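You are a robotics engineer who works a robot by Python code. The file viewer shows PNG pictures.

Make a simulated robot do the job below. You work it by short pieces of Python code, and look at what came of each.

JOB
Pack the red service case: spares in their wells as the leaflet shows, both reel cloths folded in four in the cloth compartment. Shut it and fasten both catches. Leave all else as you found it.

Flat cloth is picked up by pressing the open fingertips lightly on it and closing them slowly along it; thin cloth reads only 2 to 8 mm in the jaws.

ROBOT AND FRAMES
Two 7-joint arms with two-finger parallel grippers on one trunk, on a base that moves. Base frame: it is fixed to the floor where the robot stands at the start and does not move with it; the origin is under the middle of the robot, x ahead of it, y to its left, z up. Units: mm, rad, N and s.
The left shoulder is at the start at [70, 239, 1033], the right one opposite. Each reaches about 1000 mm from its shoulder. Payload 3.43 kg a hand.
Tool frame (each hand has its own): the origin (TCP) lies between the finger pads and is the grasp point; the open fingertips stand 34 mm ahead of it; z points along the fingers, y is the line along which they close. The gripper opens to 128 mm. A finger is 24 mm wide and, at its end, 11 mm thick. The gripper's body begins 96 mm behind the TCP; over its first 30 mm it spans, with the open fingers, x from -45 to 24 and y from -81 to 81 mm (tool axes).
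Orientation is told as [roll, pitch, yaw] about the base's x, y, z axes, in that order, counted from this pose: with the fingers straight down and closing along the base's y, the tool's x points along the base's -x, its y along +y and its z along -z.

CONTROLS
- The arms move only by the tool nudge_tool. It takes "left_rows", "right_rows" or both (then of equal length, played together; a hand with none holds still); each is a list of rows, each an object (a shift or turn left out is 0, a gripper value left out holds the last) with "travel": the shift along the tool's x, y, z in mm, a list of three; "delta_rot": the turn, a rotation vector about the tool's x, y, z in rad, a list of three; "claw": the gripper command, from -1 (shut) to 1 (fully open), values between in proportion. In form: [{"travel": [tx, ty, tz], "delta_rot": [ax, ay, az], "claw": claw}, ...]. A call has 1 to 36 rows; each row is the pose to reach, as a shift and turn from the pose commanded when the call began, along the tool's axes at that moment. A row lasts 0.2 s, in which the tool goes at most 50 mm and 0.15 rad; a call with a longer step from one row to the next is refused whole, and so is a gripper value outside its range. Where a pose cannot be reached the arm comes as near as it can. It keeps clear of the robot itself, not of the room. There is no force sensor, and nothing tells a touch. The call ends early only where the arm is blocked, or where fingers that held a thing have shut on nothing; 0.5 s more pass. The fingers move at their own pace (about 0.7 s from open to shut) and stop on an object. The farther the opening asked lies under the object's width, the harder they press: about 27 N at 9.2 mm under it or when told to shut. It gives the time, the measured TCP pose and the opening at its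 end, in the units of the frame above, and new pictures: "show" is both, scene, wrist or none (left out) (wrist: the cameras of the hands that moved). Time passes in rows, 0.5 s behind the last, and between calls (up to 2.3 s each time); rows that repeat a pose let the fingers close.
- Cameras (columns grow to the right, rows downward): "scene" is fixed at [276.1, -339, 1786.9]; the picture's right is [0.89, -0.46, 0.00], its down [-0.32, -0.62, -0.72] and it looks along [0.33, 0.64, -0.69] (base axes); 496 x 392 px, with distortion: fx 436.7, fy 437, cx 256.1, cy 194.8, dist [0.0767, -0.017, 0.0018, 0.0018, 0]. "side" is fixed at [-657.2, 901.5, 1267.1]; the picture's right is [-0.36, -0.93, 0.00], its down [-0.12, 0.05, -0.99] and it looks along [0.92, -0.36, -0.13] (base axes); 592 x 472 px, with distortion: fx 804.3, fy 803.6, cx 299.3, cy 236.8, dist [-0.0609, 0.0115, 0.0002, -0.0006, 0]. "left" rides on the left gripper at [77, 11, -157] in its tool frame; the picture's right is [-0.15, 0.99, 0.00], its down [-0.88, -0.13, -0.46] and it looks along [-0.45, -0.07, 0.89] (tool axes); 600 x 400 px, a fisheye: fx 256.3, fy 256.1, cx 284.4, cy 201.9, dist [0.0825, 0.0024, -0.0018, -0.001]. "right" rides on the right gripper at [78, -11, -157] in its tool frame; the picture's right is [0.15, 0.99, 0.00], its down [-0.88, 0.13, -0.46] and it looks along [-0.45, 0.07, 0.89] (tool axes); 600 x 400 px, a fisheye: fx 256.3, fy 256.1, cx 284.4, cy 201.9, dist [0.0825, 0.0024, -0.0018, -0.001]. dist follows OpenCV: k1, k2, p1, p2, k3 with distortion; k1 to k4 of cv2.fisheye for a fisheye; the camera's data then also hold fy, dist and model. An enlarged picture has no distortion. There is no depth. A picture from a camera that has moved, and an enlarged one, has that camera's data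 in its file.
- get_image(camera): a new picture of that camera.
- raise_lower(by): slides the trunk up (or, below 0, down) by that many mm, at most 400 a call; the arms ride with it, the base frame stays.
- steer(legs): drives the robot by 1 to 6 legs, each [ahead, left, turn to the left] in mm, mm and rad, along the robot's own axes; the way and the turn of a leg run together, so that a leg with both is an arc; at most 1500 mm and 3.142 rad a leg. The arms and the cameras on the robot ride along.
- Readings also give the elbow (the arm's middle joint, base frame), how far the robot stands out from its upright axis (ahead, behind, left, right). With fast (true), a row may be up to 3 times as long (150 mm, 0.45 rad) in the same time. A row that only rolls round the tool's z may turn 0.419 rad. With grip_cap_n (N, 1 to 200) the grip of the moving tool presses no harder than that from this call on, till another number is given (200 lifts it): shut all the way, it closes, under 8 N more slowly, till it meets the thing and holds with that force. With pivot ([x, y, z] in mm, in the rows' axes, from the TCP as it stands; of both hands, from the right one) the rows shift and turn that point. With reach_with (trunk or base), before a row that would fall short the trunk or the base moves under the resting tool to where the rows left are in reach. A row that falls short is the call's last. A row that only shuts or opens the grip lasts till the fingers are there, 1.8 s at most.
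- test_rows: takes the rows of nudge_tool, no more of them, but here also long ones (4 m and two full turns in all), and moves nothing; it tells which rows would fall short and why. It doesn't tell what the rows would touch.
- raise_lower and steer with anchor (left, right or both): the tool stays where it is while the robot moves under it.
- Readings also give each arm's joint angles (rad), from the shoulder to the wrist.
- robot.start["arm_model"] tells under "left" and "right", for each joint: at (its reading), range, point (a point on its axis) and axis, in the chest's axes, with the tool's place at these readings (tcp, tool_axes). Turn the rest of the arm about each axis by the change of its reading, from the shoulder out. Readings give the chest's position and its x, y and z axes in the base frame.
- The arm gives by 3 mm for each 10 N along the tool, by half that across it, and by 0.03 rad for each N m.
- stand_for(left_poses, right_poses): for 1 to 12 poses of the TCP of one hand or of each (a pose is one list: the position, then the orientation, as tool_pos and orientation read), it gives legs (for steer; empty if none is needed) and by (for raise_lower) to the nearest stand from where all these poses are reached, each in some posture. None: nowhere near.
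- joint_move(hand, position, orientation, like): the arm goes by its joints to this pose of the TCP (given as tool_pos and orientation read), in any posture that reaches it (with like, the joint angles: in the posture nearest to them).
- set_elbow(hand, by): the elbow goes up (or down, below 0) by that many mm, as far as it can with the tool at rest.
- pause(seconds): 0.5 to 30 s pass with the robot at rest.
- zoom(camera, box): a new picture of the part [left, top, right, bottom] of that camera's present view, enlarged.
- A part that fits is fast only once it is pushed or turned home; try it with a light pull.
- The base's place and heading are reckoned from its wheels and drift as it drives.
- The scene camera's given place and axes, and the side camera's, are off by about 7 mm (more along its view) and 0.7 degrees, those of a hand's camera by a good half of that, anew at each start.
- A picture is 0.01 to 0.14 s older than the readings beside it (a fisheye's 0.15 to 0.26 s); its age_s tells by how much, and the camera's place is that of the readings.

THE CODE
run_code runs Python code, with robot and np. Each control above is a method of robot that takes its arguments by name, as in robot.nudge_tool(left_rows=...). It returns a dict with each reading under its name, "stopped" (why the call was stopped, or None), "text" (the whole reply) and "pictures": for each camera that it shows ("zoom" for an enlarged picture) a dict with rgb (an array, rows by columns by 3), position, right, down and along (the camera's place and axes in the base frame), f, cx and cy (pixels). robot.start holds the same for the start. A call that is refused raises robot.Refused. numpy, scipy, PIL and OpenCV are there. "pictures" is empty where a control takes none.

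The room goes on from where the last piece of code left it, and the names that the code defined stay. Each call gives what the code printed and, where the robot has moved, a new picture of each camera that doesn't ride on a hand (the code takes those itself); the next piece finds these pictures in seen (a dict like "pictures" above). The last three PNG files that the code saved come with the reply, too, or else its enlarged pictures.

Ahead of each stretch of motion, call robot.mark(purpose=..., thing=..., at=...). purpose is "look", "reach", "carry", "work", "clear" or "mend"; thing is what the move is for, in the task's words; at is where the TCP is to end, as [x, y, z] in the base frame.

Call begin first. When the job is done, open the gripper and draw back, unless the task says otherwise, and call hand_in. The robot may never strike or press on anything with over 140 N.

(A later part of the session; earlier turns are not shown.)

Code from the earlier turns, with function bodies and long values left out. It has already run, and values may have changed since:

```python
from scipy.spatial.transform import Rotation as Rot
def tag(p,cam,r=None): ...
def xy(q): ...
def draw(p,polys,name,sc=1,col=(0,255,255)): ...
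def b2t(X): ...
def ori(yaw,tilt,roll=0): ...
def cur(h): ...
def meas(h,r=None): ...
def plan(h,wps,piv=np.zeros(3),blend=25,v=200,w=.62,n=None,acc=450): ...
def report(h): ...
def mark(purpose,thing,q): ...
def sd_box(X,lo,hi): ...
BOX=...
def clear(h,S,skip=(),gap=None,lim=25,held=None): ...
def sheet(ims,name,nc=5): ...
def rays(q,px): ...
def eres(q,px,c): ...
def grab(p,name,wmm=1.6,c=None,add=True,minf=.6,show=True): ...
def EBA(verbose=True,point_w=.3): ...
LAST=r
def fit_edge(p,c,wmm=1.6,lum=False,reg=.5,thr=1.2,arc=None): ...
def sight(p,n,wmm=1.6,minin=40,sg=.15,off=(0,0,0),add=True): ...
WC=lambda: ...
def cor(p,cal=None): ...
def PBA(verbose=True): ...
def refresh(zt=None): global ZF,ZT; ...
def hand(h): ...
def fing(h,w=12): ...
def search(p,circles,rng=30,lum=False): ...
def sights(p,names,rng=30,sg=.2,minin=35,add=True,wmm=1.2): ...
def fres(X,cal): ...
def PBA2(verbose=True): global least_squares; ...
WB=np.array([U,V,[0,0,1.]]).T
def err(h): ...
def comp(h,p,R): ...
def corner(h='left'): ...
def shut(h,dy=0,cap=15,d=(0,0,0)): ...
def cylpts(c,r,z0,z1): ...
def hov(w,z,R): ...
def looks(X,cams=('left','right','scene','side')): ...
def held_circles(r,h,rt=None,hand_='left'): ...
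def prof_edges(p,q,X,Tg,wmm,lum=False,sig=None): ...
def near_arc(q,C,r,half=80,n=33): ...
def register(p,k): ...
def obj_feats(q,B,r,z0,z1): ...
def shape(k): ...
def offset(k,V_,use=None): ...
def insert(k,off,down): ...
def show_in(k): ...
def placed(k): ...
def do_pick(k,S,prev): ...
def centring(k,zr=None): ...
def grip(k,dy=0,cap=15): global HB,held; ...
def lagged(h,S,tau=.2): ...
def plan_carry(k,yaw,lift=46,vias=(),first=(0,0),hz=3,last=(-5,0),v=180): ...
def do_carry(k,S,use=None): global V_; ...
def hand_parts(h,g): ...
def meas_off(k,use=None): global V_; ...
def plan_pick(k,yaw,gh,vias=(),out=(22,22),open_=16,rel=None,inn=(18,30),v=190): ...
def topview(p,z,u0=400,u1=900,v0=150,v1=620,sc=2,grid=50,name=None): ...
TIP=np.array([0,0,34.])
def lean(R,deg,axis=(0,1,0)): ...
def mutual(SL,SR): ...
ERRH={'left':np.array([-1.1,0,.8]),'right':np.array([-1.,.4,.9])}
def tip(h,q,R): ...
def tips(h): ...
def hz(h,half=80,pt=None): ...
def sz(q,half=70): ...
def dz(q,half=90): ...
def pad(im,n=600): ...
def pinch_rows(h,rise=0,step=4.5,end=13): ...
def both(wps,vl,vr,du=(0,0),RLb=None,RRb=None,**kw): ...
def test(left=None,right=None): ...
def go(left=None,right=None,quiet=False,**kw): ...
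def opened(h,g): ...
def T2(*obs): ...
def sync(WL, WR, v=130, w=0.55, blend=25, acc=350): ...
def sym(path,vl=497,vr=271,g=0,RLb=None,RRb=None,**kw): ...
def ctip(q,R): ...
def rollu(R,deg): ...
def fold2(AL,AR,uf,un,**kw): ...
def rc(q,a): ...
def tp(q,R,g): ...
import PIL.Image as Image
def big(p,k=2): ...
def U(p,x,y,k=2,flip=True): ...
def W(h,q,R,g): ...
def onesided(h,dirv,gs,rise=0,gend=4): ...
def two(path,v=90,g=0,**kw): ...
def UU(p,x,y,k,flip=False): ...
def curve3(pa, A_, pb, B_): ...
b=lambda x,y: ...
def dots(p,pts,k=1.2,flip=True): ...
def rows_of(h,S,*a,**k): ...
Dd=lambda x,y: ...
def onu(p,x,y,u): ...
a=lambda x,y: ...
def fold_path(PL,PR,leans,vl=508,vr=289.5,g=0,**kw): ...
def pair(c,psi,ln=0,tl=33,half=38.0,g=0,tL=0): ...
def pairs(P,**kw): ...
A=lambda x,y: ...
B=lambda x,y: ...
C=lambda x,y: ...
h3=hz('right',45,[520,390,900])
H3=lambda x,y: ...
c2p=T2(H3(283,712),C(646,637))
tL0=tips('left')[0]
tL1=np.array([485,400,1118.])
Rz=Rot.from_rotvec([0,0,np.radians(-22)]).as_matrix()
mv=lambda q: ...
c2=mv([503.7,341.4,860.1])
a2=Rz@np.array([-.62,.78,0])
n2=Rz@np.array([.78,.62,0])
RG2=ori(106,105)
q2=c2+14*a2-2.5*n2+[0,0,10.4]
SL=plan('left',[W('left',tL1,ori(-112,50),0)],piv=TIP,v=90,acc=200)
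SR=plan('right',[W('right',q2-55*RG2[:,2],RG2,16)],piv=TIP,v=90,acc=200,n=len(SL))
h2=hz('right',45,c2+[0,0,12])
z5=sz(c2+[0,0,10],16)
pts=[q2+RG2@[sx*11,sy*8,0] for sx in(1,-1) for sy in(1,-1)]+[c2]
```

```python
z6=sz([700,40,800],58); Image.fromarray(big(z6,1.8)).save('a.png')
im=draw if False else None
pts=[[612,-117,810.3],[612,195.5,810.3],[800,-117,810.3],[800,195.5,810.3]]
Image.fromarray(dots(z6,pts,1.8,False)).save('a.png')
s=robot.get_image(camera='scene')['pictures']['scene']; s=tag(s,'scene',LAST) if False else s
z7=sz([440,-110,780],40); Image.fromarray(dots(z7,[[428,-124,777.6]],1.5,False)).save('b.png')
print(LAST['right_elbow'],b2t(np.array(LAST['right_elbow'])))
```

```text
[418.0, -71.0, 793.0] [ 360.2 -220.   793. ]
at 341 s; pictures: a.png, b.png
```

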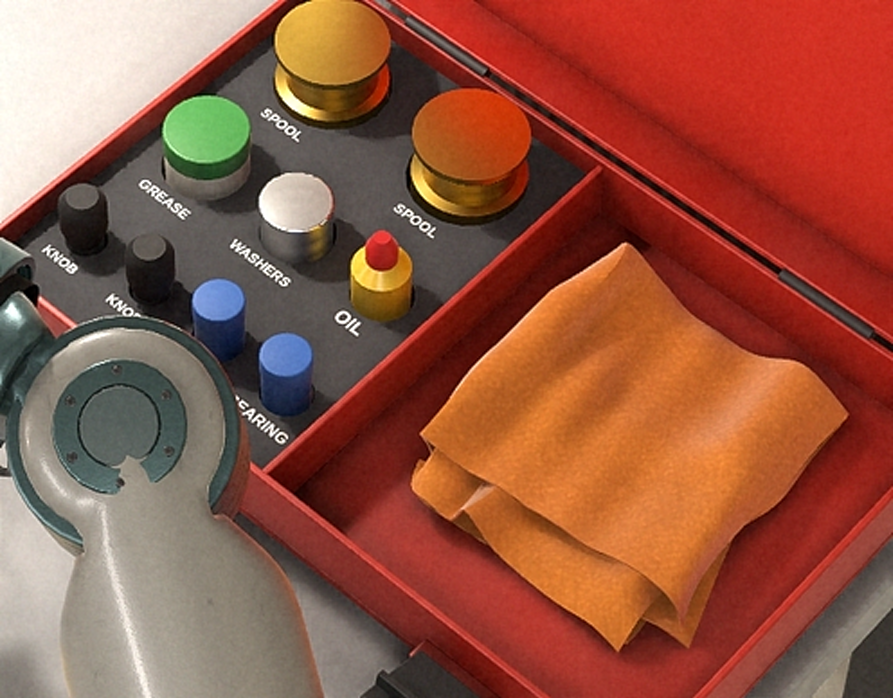

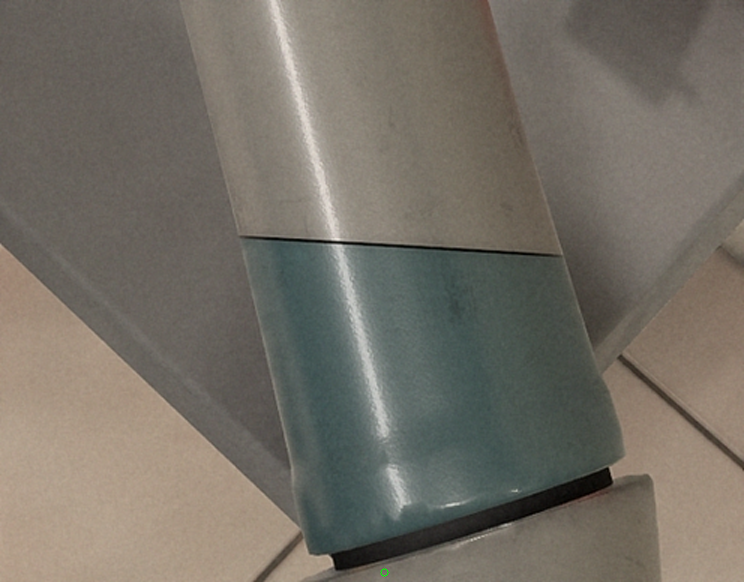

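```python
mark('mend','right elbow clear of the table',meas('right')[0])
r=robot.set_elbow(hand='right',by=110); LAST=r; report('right'); report('left'); print(r['stopped'])
```

```text
right tcp [487.5 265.7 957.2] err [ 0.4  0.7 -0.4] rot err mrad [0. 0. 0.] gap 15.1 elbow [ 382.7 -255.7  864. ] q [1.094, 0.574, -1.215, 1.864, 2.855, -0.623, -1.52]
left tcp [ 496.3  424.4 1123.5] err [ 0.8  0.2 -0.9] rot err mrad [-0. -0.  5.] gap 1.8 elbow [ 316.2  760.7 1097. ] q [1.787, 0.946, -1.19, 1.597, 2.522, -1.648, -0.909]
None
at 343 s; pictures: scene, side
```

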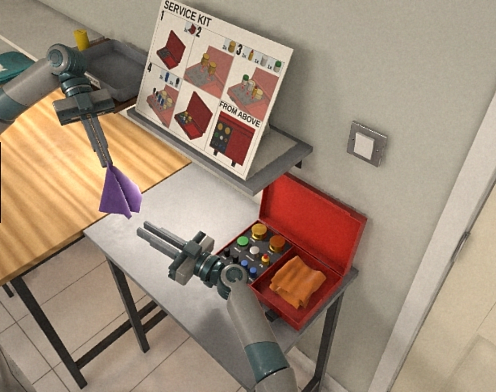

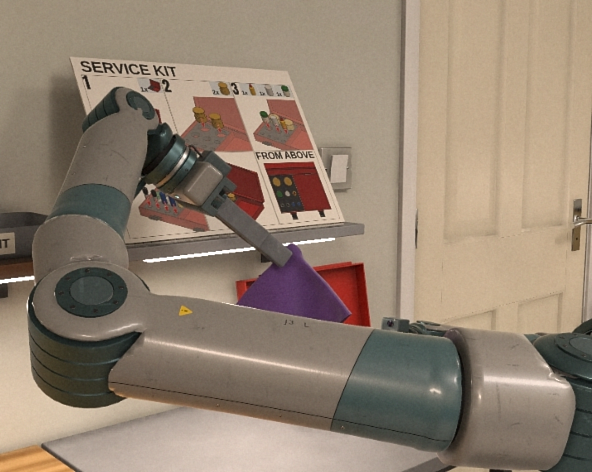

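```python
h2=hz('right',40,[475,343,975]); z5=sz([475,343,978],14)
Image.fromarray(big(h2,1.5)[::-1,::-1]).save('a.png'); Image.fromarray(big(z5,2)).save('b.png'); print(tips('right'),np.round(meas('right')[1],3),tips('left'))
```

```text
(array([479.6, 298.1, 963.7]), array([479.2, 297.4, 964.1])) [[-0.1 -1.  -0.2]
 [ 0.2 -0.2  1. ]
 [-1.   0.   0.2]] (array([ 487.9,  399.6, 1101.8]), array([ 487. ,  399.4, 1102.7]))
at 343 s; pictures: a.png, b.png
```

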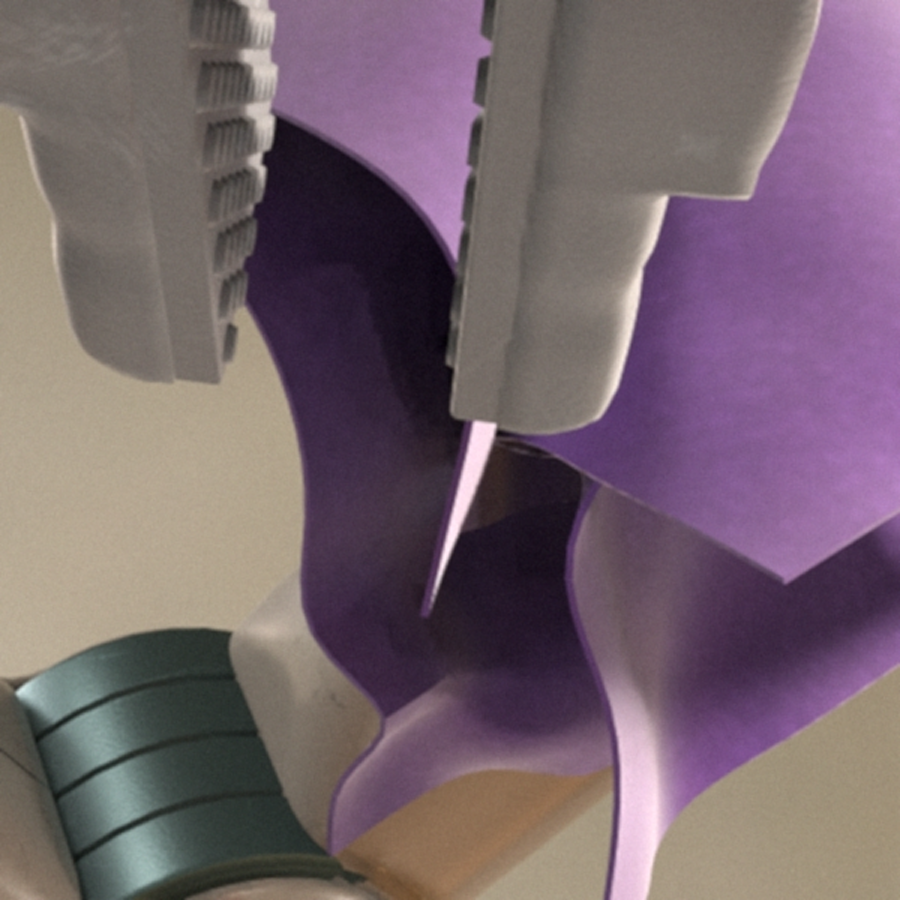

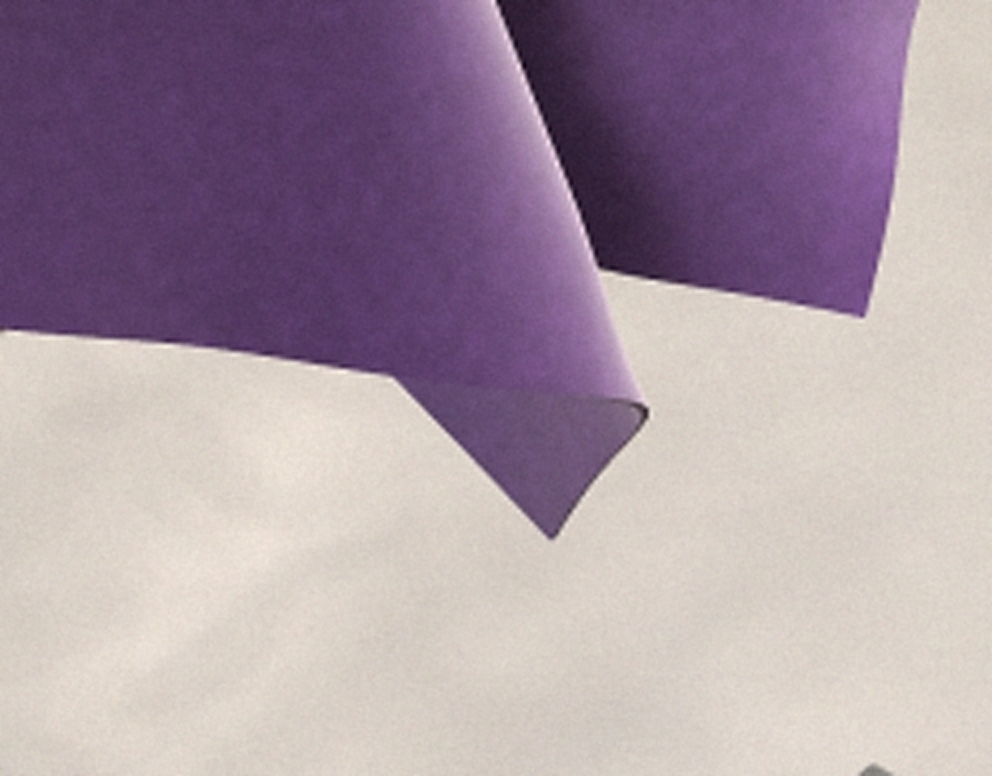

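```python
H=lambda x,y:U(h2,x,y,1.5,True); C=lambda x,y:U(z5,x,y,2,False)
c2,e=T2(H(427,617),C(552,539)); print('c2',c2,e); print('c3',T2(H(786,582),C(865,317)))
for o in curve3(C,[(500,485),(450,433),(400,380)],H,np.array([(429,617),(462,520),(497,430)],float)): print('E1',o)
for o in curve3(C,[(590,480),(625,440)],H,np.array([(425,617),(445,520),(468,425)],float)): print('E2',o)
AM=robot.start['arm_model']
def fk(h,q):
    m=AM[h]; R=np.eye(3); t=np.zeros(3); P=[];A=[]
    for i in range(7):
        p=np.array(m['point'][i]); a=np.array(m['axis'][i]); P.append(R@p+t); A.append(R@a)
        Ri=Rot.from_rotvec(a/np.linalg.norm(a)*(q[i]-m['at'][i])).as_matrix(); t=t+R@(p-Ri@p); R=R@Ri
    C0=np.array(LAST['chest position']); CA=np.array(LAST['chest axes']).T
    f=lambda x:b2t(C0+CA@x); g=lambda d:WB.T@CA@d
    return f(R@np.array(m['tcp'])+t),g(R@np.array(m['tool_axes']).T),[f(p) for p in P],[g(a) for a in A]
def arm_path(h,S,verbose=True):
    q=np.array(LAST[h+'_joint angles']); lo,hi=np.array(AM[h]['range']).T; out=[]; best=(1e9,)
    for k,(p,R,_) in enumerate(S):
        for it in range(30):
            x,Rx,P,A=fk(h,q); e=np.r_[(p-x)/200,Rot.from_matrix(R@Rx.T).as_rotvec()]
            if np.linalg.norm(e)<1e-3: break
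            J=np.array([np.r_[np.cross(a,x-pp)/200,a] for pp,a in zip(P,A)]).T
            w=np.ones(7)
            for _ in range(2):
                dq=w*(J.T@np.linalg.solve((J*w)@J.T+1e-4*np.eye(6),e*min(1,.3/np.linalg.norm(e))))
                w[((q+dq>hi)&(dq>0))|((q+dq<lo)&(dq<0))]=1e-4
            q=np.clip(q+dq,lo,hi)
        x,Rx,P,A=fk(h,q); X=np.vstack([np.linspace(P[1],P[3],12),np.linspace(P[3],P[5],12)]); rad=np.r_[np.full(12,70),np.linspace(70,45,12)]
        for n,b in BOX.items():
            d=(sd_box(X,*b)-rad).min()
            if d<best[0]: best=(round(float(d)),n,k)
        out.append((q.copy(),P[3]))
    if verbose: print(h,'arm nearest',best,'end q',np.round(q,2).tolist(),'elbow',np.round(P[3]),'lowest elbow',round(min(o[1][2] for o in out)))
    return out
x,Rx,P,A=fk('right',LAST['right_joint angles']); print(x,meas('right')[0],P[3])
_=arm_path('right',[cur('right')])
```

```text
c2 [475.5 346.5 958.5] [0.2, 0.2]
c3 (array([506.2, 345. , 961.8]), [0.1, 0.1])
E1 ([474.6, 351.7, 961.6], 0.0, [430.0, 613.0])
E1 ([473.8, 356.2, 965.1], 0.0, [434.0, 601.0])
E1 ([473.0, 360.6, 968.9], 0.0, [440.0, 585.0])
E2 ([477.6, 341.6, 967.2], 0.0, [450.0, 500.0])
E2 ([479.6, 338.0, 972.7], 0.3, [468.0, 425.0])
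[483.2 264.5 959.9] [487.5 265.7 957.2] [ 383.  -256.2  863.5]
right arm nearest (45, 'table', 0) end q [1.09, 0.57, -1.22, 1.85, 2.86, -0.63, -1.52] elbow [ 384. -255.  863.] lowest elbow 863
at 343 s; pictures: none, as the robot has not moved
```

```python
RG2=ori(104,97); a2=np.array([-.242,.970,0]); n2=np.array([.970,.242,0]); q2=c2+14*a2-2.3*n2+[0,0,10]
SR=plan('right',[W('right',q2-34*RG2[:,2],RG2,16),W('right',q2,RG2,16)],piv=TIP,v=60,blend=10,acc=200)
clear('right',SR,lim=50); arm_path('right',SR); test(None,SR)
mark('mend','purple reel cloth',SR[-1][0]); r=go(None,SR); print(tips('right'))
```

```text
7 rows; near: [(47.4, 'cam', 'table', 0)]
right arm nearest (47, 'table', 0) end q [1.2, 0.47, -1.31, 1.84, 2.8, -0.51, -1.45] elbow [ 416. -214.  888.] lowest elbow 866
every row is in reach
right tcp [479.5 326.9 961.9] err [ 0.9  0.5 -0.5] rot err mrad [ 1.3  1.4 -1.8] gap 15.1 elbow [ 405.6 -205.6  857. ] q [1.101, 0.443, -1.182, 1.855, 2.564, -0.552, -1.257]
(array([471.4, 359.6, 966.1]), array([470.5, 359.1, 966.6]))
at 345 s; pictures: scene, side
```

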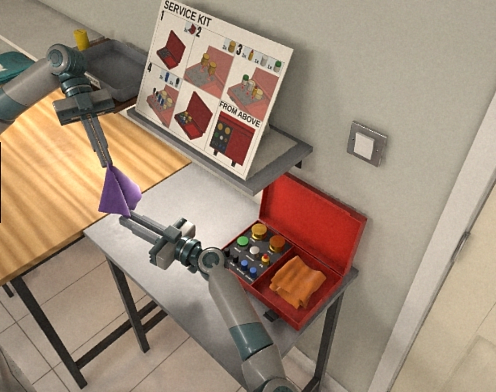

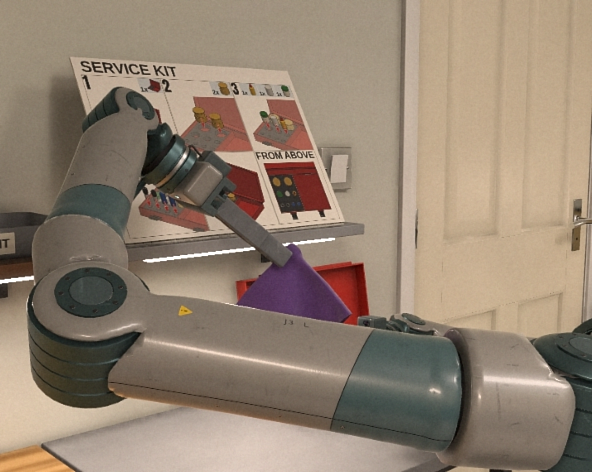

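```python
h2=hz('right',45,c2+[0,5,8]); z5=sz(c2+[0,0,10],16)
Image.fromarray(big(h2,1.5)[::-1,::-1]).save('a.png'); Image.fromarray(big(z5,1.6)).save('b.png')
```

```text
at 345 s; pictures: a.png, b.png
```

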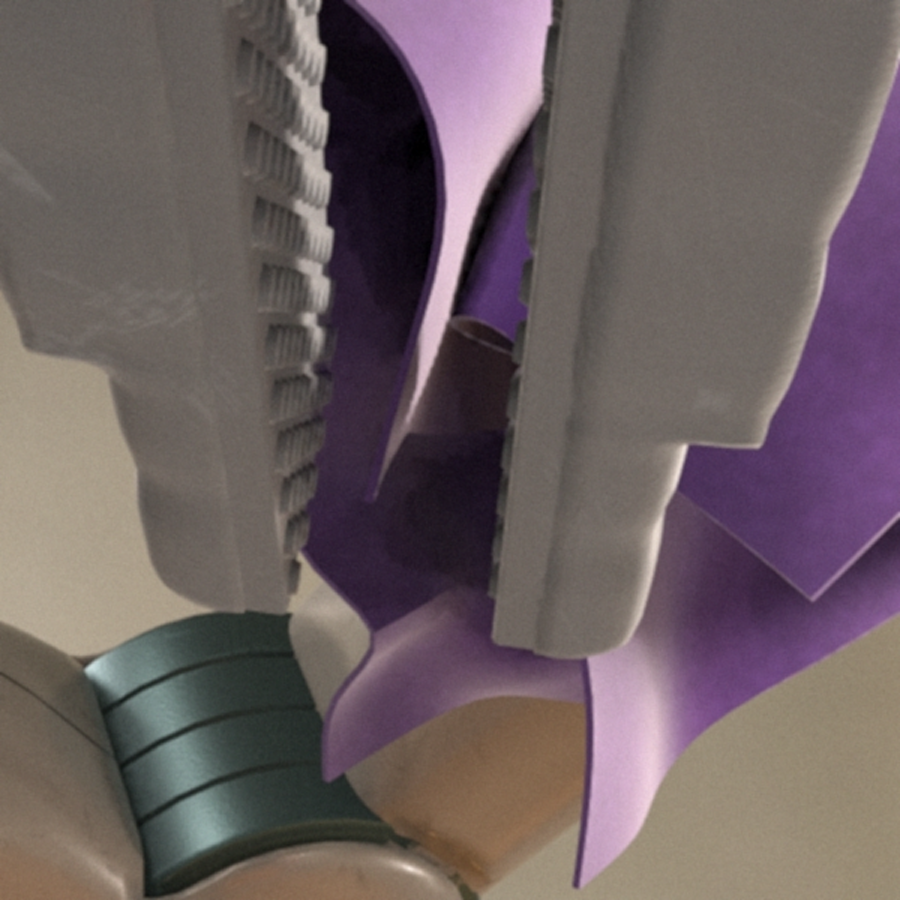

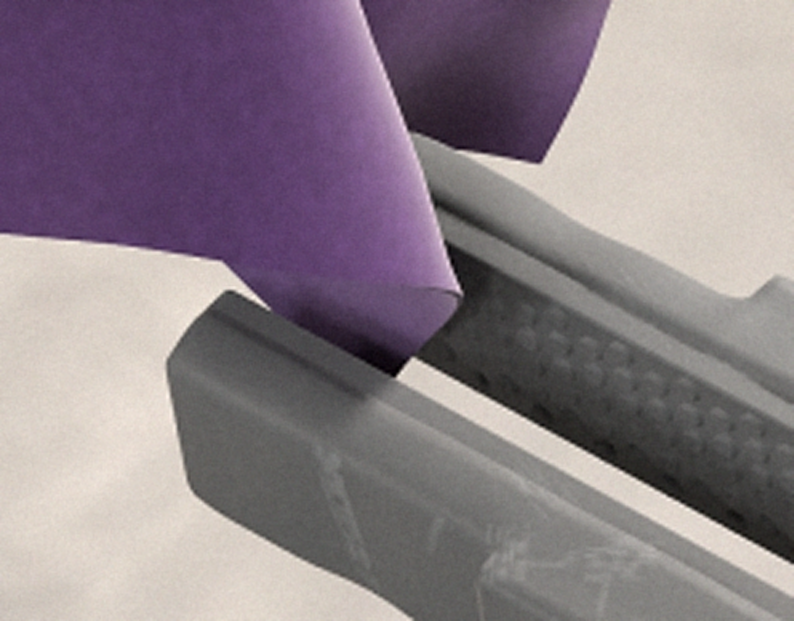

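```python
p,R,g=cur('right'); C0=[(p+[0,0,3],R,0.)]
go(None,C0)
WR=[W('right',[468,335,1020],ori(100,76),0),W('right',[465,308,1090],ori(95,40),0)]
SR=plan('right',WR,piv=TIP,v=130,w=.62,blend=25); SL=plan('left',[W('left',[480,425,1045],ori(-98,50),0)],piv=TIP,n=len(SR))
mutual(SL,SR); arm_path('right',SR); arm_path('left',SL); clear('left',SL); test(SL,SR)
mark('mend','purple reel cloth',SR[-1][0]); go(SL,SR)
pL,RLc,_=cur('left')
SR2=plan('right',[W('right',[462,300,1125],lean(ori(90,10),15),0)],piv=TIP,v=130,w=.5)
SL2=plan('left',[W('left',[485,470,1060],ori(-95,50),25),W('left',[480,540,1020],ori(-92,54),25),W('left',[470,540,950],ori(-90,56),25)],piv=TIP,v=150,blend=25)
SL2=[(pL,RLc,25.)]*2+SL2; mutual(SL2,SR2); clear('left',SL2); clear('right',SR2); arm_path('left',SL2); test(SL2,SR2)
```

```text
right tcp [479.5 325.4 964.9] err [ 0.9 -1.  -0.5] rot err mrad [-1.   2.2 -2.7] gap 1.8 elbow [ 404.7 -205.2  855. ] q [1.094, 0.442, -1.162, 1.857, 2.538, -0.56, -1.227]
hands apart (80.0, 'finger', 'finger', 4)
right arm nearest (49, 'table', 0) end q [2.21, 0.4, -1.69, 1.76, 2.44, -0.94, -0.42] elbow [ 373. -185. 1268.] lowest elbow 873
left arm nearest (82, 'shelf2', 4) end q [1.7, 1.12, -1.22, 1.78, 2.44, -1.47, -0.86] elbow [ 261.  802. 1067.] lowest elbow 1067
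10 rows; near: []
every row is in reach
left tcp [ 486.   451.  1064.9] err [ 1.   0.2 -1. ] rot err mrad [-1.6 -1.7  0. ] gap 1.8 elbow [ 259.8  803.3 1068. ] q [1.719, 1.122, -1.229, 1.787, 2.445, -1.466, -0.862]
right tcp [ 468.4  285.2 1113.8] err [ 0.9 -0.7 -0.3] rot err mrad [ 2.1 -2.1 -0.7] gap 1.8 elbow [ 383.  -189.2 1249. ] q [2.154, 0.41, -1.6, 1.77, 2.349, -0.991, -0.344]
hands apart (110.1, 'finger', 'finger', 0)
11 rows; near: []
8 rows; near: []
left arm nearest (88, 'shelf2', 0) end q [1.5, 1.41, -1.29, 1.76, 2.51, -1.4, -1.19] elbow [ 152.  849. 1028.] lowest elbow 1028
every row is in reach
at 350 s; pictures: scene, side
```

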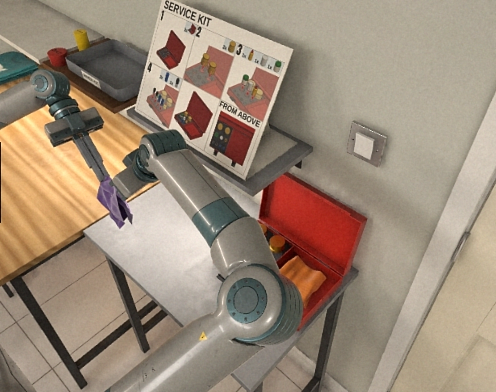

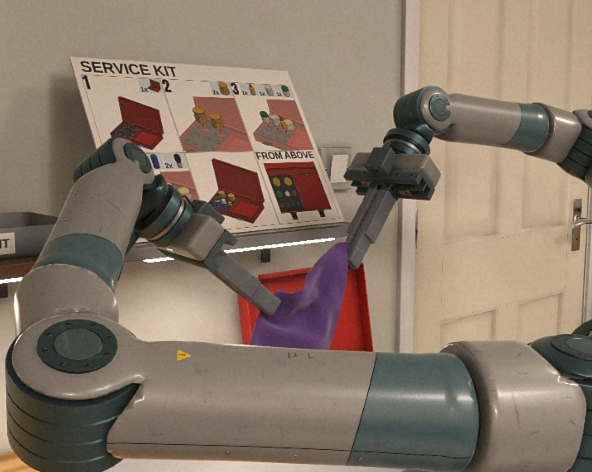

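```python
ERRH['left']=np.array([1.,.2,-1.]); ERRH['right']=np.array([.9,-.7,-.3])
mark('mend','purple reel cloth',SL2[-1][0]); r=go(SL2,SR2)
```

```text
left tcp [472.  568.7 967.1] err [ 0.6  0.5 -0.9] rot err mrad [0.4 1.1 1.4] gap 24.5 elbow [ 150.1  849.5 1029. ] q [1.496, 1.41, -1.276, 1.77, 2.503, -1.398, -1.18]
right tcp [ 454.6  293.2 1155.3] err [ 0.6 -0.5 -0.1] rot err mrad [-0.6  0.6 -2. ] gap 1.8 elbow [ 308.4  -78.3 1365. ] q [2.491, 0.145, -1.73, 1.625, 2.248, -1.325, -0.176]
at 353 s; pictures: scene, side
```

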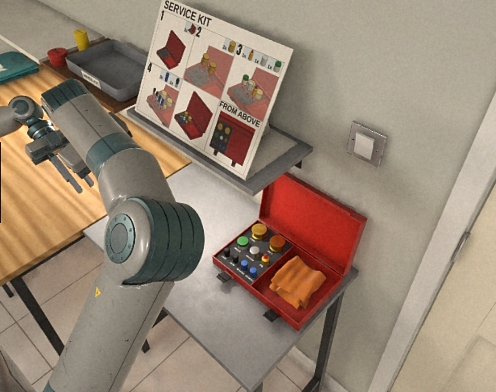

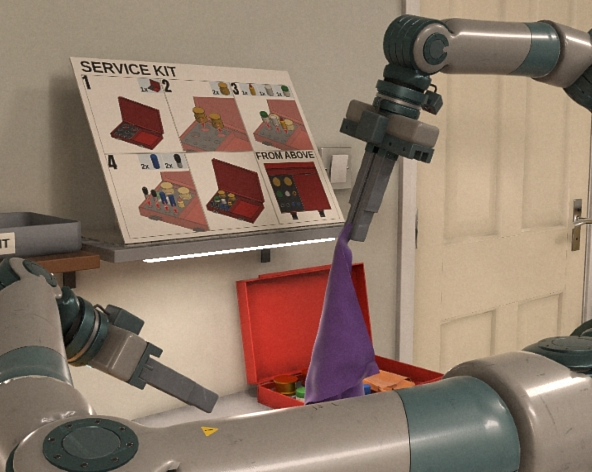

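```python
h1=hz('left',150,[465,330,940]); h2=hz('right',90,[462,320,1000]); sheet([big(h1,1.2)[::-1,::-1],big(h2,1.2)[::-1,::-1]],'a.png',2)
z3=dz([465,320,960],130); Image.fromarray(big(z3,1.6)).save('c.png'); z2=sz([465,320,920],50); Image.fromarray(big(z2,2)).save('b.png')
```

```text
at 357 s; pictures: a.png, c.png, b.png
```

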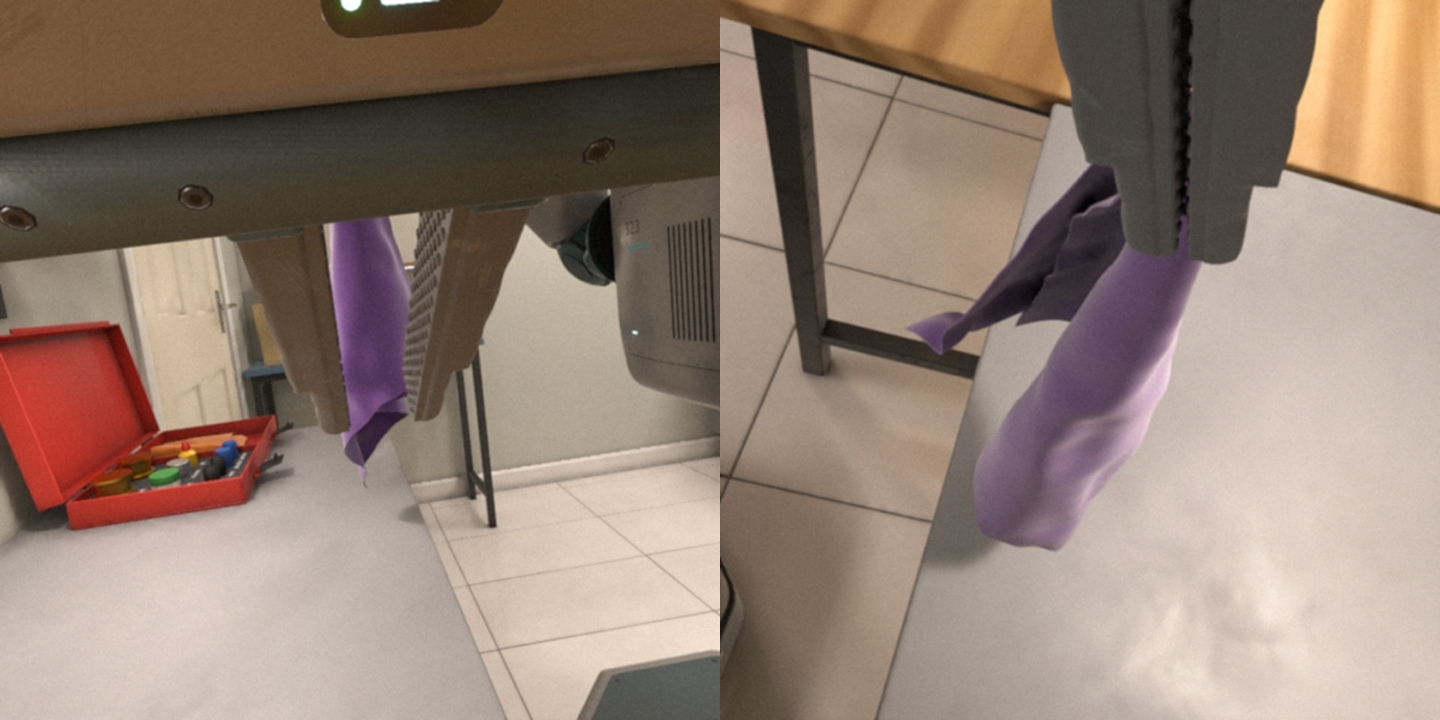

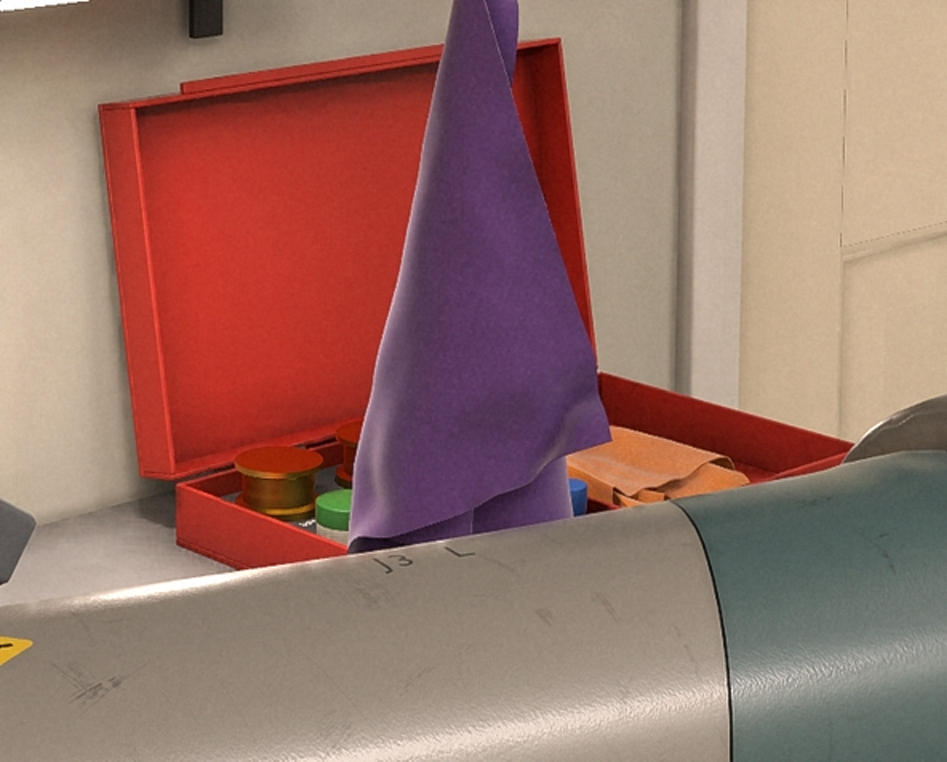

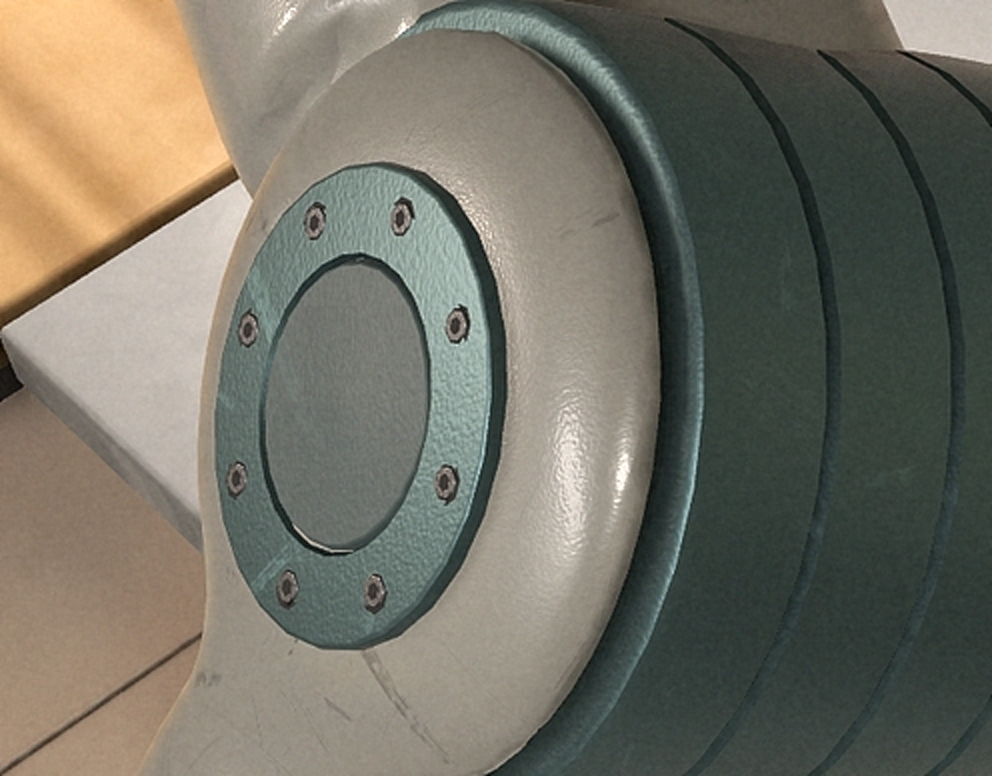

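```python
B=lambda x,y:U(h2,x-720,y,1.2,True); Dd=lambda x,y:U(z3,x,y,1.6,False)
c1,e=T2(B(906,328),Dd(611,441)); print(c1,e)
z4=dz(c1+[25,10,15],30); Image.fromarray(big(z4,1.6)).save('c.png')
h3=hz('right',22,c1+[25,10,15]); Image.fromarray(big(h3,1.5)[::-1,::-1]).save('a.png')
z5=dz([462,305,1105],24); Image.fromarray(big(z5,1.4)).save('b.png')
```

```text
[397.1 319.8 952.1] [1.8, 1.8]
at 358 s; pictures: c.png, a.png, b.png
```

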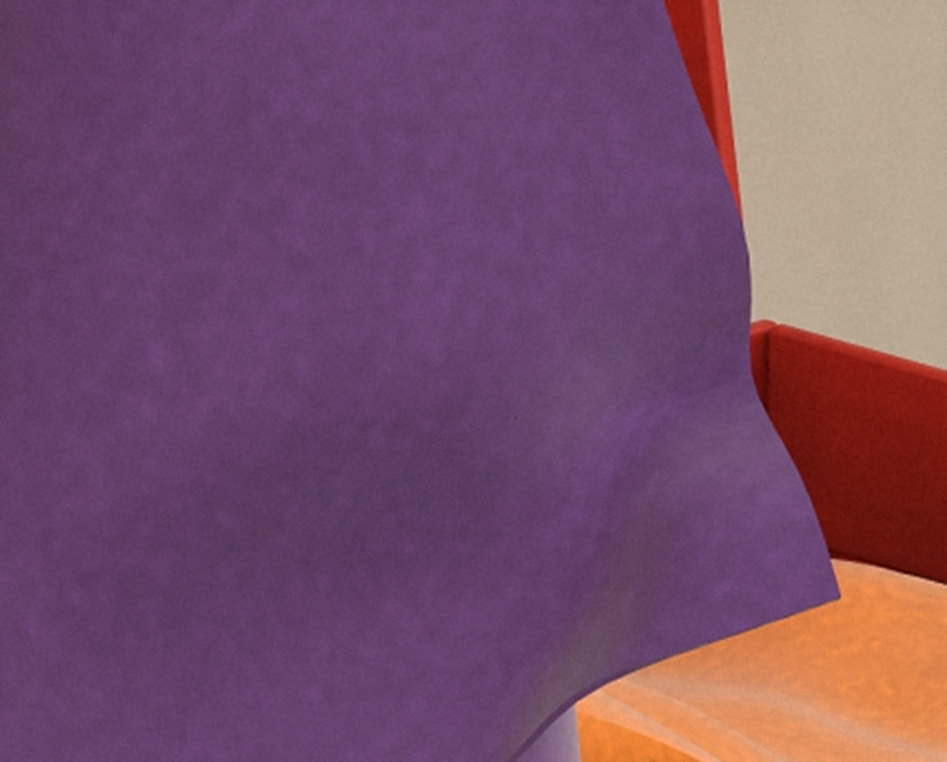

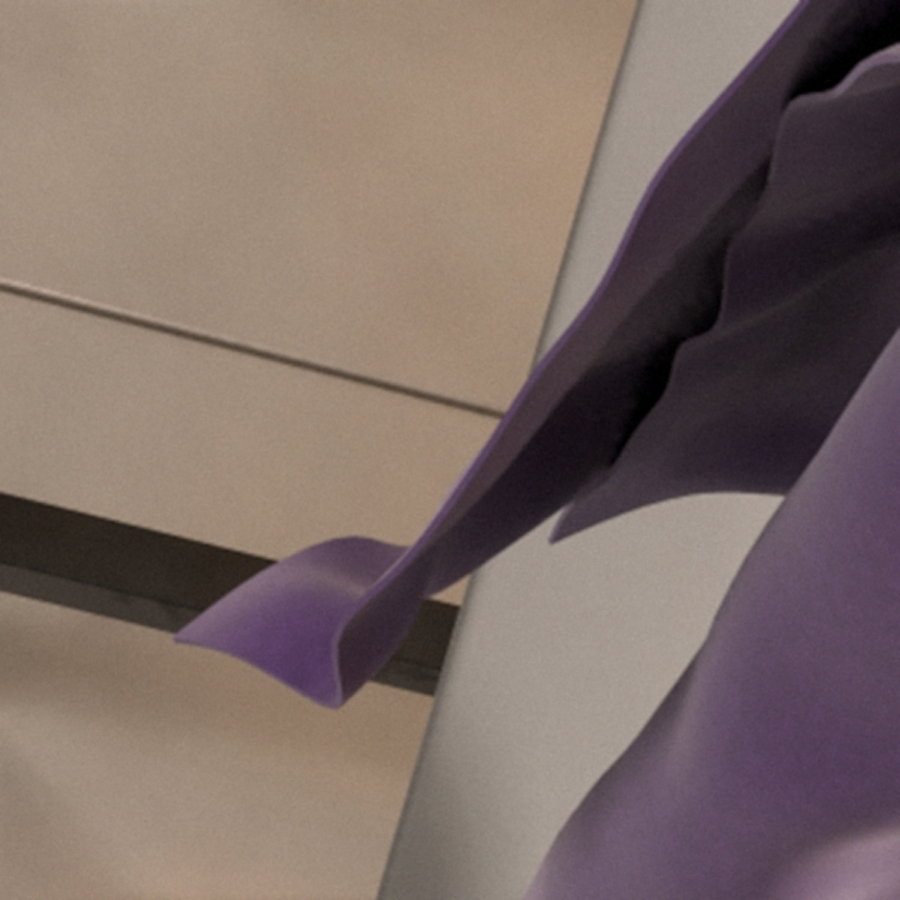

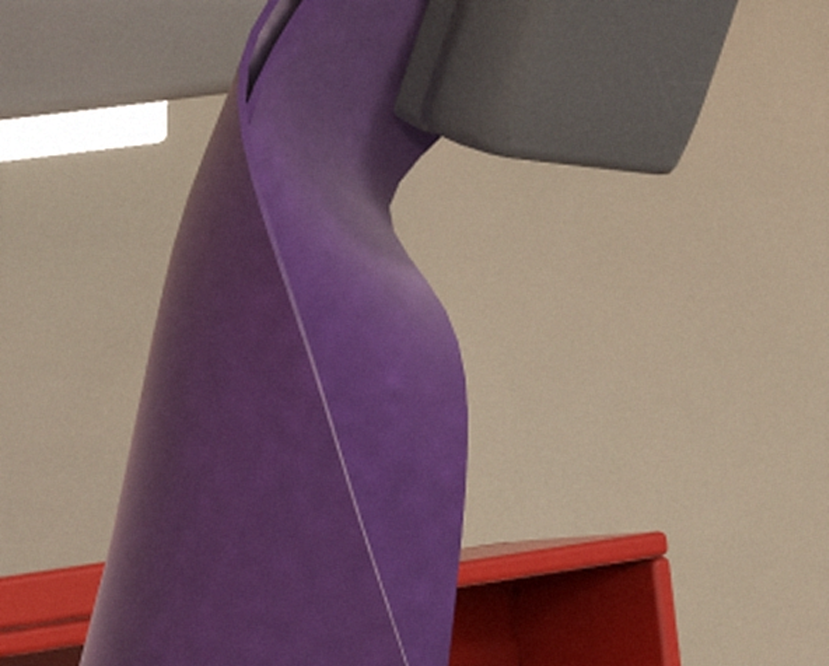

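```python
H=lambda x,y:U(h3,x,y,1.5,True); Dd=lambda x,y:U(z4,x,y,1.6,False)
c1,e=T2(H(174,638),Dd(840,598)); print(c1,e)
for o in curve3(Dd,[(822,535),(800,475),(775,425),(752,375),(749,300),(735,210),(700,100)],H,np.array([(174,638),(250,668),(337,706),(340,635),(420,540),(530,380),(600,285),(660,170)],float)): print('top',o)
for o in curve3(Dd,[(780,618),(720,638),(660,658),(600,686),(560,715)],H,np.array([(174,638),(260,578),(345,538),(405,547),(460,560)],float)): print('side',o)
print(tips('right'))
```

```text
[401.5 308.2 950.1] [0.2, 0.2]
top ([405.8, 306.1, 954.2], 0.0, [212.0, 653.0])
top ([410.3, 304.1, 958.1], 0.0, [254.0, 670.0])
top ([414.7, 302.4, 961.1], 0.1, [294.0, 687.0])
top ([419.3, 300.5, 964.1], 0.0, [337.0, 706.0])
top ([418.6, 301.8, 971.1], 0.0, [339.0, 668.0])
top ([418.7, 303.7, 979.3], 0.1, [353.0, 619.0])
top ([421.2, 305.5, 988.7], 0.0, [393.0, 572.0])
side ([404.4, 312.7, 948.6], 0.0, [217.0, 608.0])
side ([407.2, 317.0, 947.1], 0.0, [256.0, 580.0])
side ([410.4, 320.7, 945.4], 0.1, [295.0, 561.0])
side ([413.6, 324.6, 943.0], 0.1, [334.0, 543.0])
side ([416.4, 326.6, 940.3], 0.0, [365.0, 541.0])
(array([ 463.2,  299. , 1122.9]), array([ 462.6,  299.6, 1123.1]))
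at 358 s; pictures: none, as the robot has not moved
```

```python
tR0=tips('right')[0]; tR1=tR0+[12,0,0]; Rz=Rot.from_rotvec([0,0,np.radians(-108)]).as_matrix()
T_=np.array([.74,-.32,.59]); S_=np.array([.55,.79,-.28]); T_/=np.linalg.norm(T_); S_-=T_*(S_@T_); S_/=np.linalg.norm(S_)
def clampR(S_,T_,deg):
    c,s=np.cos(np.radians(deg)),np.sin(np.radians(deg)); z=c*S_+s*T_; x=-(c*T_-s*S_); return np.stack([x,np.cross(z,x),z],1)
c1n=tR1+Rz@(c1-tR0); RG=clampR(Rz@S_,Rz@T_,12); qg=c1n+17*RG[:,2]-10*RG[:,0]; print(c1n,qg,np.round(RG,2))
RR0=cur('right')[1]
SR=plan('right',[W('right',tR0+[6,0,0],Rot.from_rotvec([0,0,np.radians(-54)]).as_matrix()@RR0,0),W('right',tR1,Rz@RR0,0)],piv=TIP,v=100,w=.62,blend=3,acc=30)
SL=plan('left',[W('left',qg-70*RG[:,2],RG,22)],piv=TIP,v=90,n=len(SR))
G=[W('left',qg,RG,22)]
clear('left',SL+G,lim=50); clear('right',SR,lim=50); mutual(SL+G,SR); arm_path('left',SL+G); arm_path('right',SR); test(SL+G,SR)
```

```text
[503.  354.9 950.1] [504.2 335.6 954. ] [[ 0.6  0.6  0.5]
 [ 0.4  0.2 -0.9]
 [-0.6  0.8 -0.1]]
33 rows; near: []
32 rows; near: []
hands apart (144.0, 'body', 'finger', 32)
left arm nearest (120, 'shelf2', 0) end q [1.49, 1.34, -1.59, 2.35, 2.22, -0.12, -1.62] elbow [ 177.  842. 1015.] lowest elbow 1015
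right arm nearest (172, 'leaflet', 31) end q [2.66, -0.31, -2.22, 1.11, 2.69, -1.7, 1.23] elbow [ 248.  109. 1371.] lowest elbow 1363
every row is in reach
at 358 s; pictures: scene, side
```

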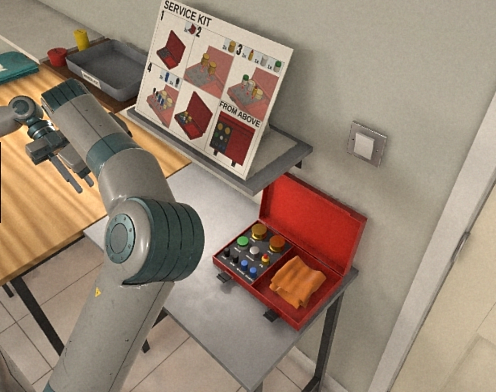

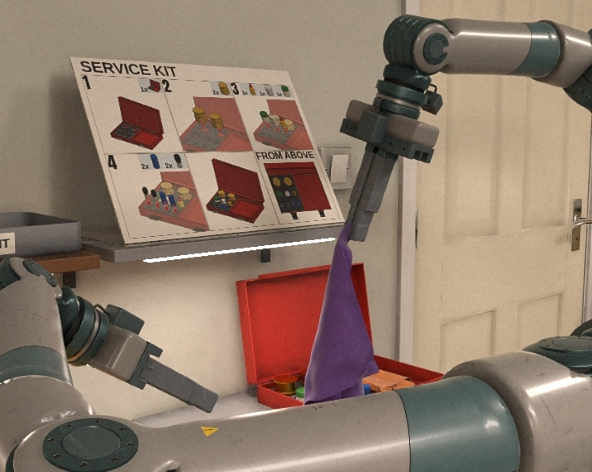

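```python
tR1=np.array([495,270,tR0[2]]); Rz=Rot.from_rotvec([0,0,np.radians(-124)]).as_matrix()
c1n=tR1+Rz@(c1-tR0); RG=clampR(Rz@S_,Rz@T_,12); qg=c1n+17*RG[:,2]-10*RG[:,0]; print(c1n,qg,np.round(RG,2))
SR=plan('right',[W('right',tR1,Rz@lean(ori(90,5),7),0)],piv=TIP,v=100,w=.62,acc=120)
SL=plan('left',[W('left',qg-75*RG[:,2],RG,22)],piv=TIP,v=90,n=len(SR))
G=[W('left',qg,RG,22)]
clear('left',SL+G,lim=50); clear('right',SR,lim=50); mutual(SL+G,SR); arm_path('left',SL+G); arm_path('right',SR); test(SL+G,SR)
mark('mend','purple reel cloth',SL[-1][0]); r=go(SL,SR)
```

```text
[537.1 316.  950.1] [533.  297.1 954. ] [[ 0.7  0.7  0.2]
 [ 0.2  0.  -1. ]
 [-0.6  0.8 -0.1]]
23 rows; near: []
22 rows; near: []
hands apart (144.6, 'body', 'finger', 22)
left arm nearest (119, 'shelf2', 0) end q [1.26, 1.13, -1.27, 2.07, 2.58, -0.51, -2.01] elbow [251. 807. 971.] lowest elbow 971
right arm nearest (130, 'leaflet', 21) end q [2.63, -0.2, -2.29, 1.15, 2.78, -1.62, 1.44] elbow [ 265.   62. 1379.] lowest elbow 1364
every row is in reach
left tcp [512.3 403.7 969.4] err [ 1.1  0.9 -1.3] rot err mrad [4.4 2.3 3.6] gap 21.2 elbow [194.3 833.3 975. ] q [1.126, 1.276, -1.087, 2.047, 2.672, -0.679, -2.082]
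right tcp [ 494.6  275.  1157.4] err [ 0.6 -0.8  0.5] rot err mrad [ 0.3 -0.7  1.1] gap 1.8 elbow [ 309.2   22.3 1358. ] q [2.499, -0.096, -1.99, 1.171, 2.519, -1.717, 1.641]
at 363 s; pictures: scene, side
```

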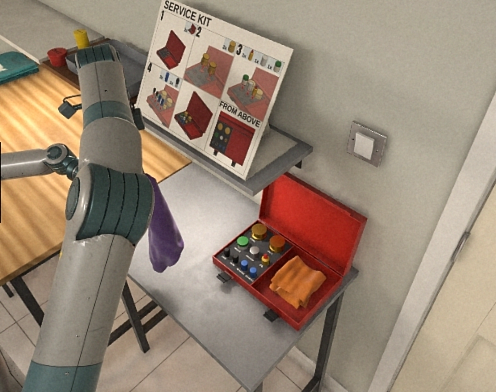

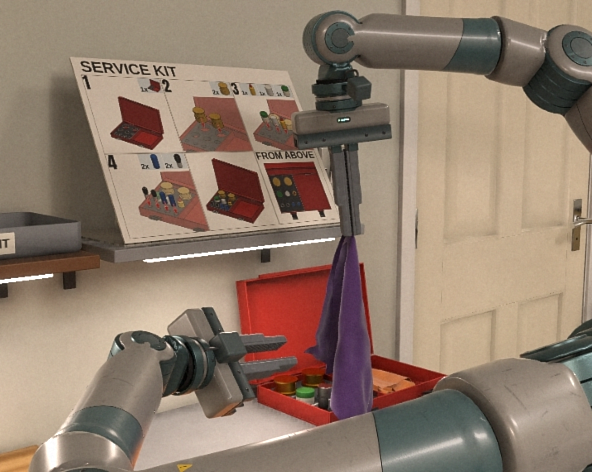

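```python
h1=hz('left',70,c1n); h2=hz('right',70,c1n); sheet([dots(h1,[c1n]),dots(h2,[c1n])],'a.png',2)
z3=dz(c1n,60); Image.fromarray(dots(z3,[c1n],1.6,False)).save('c.png'); z2=sz(c1n,30); Image.fromarray(dots(z2,[c1n],1.6,False)).save('b.png')
```

```text
at 364 s; pictures: a.png, c.png, b.png
```

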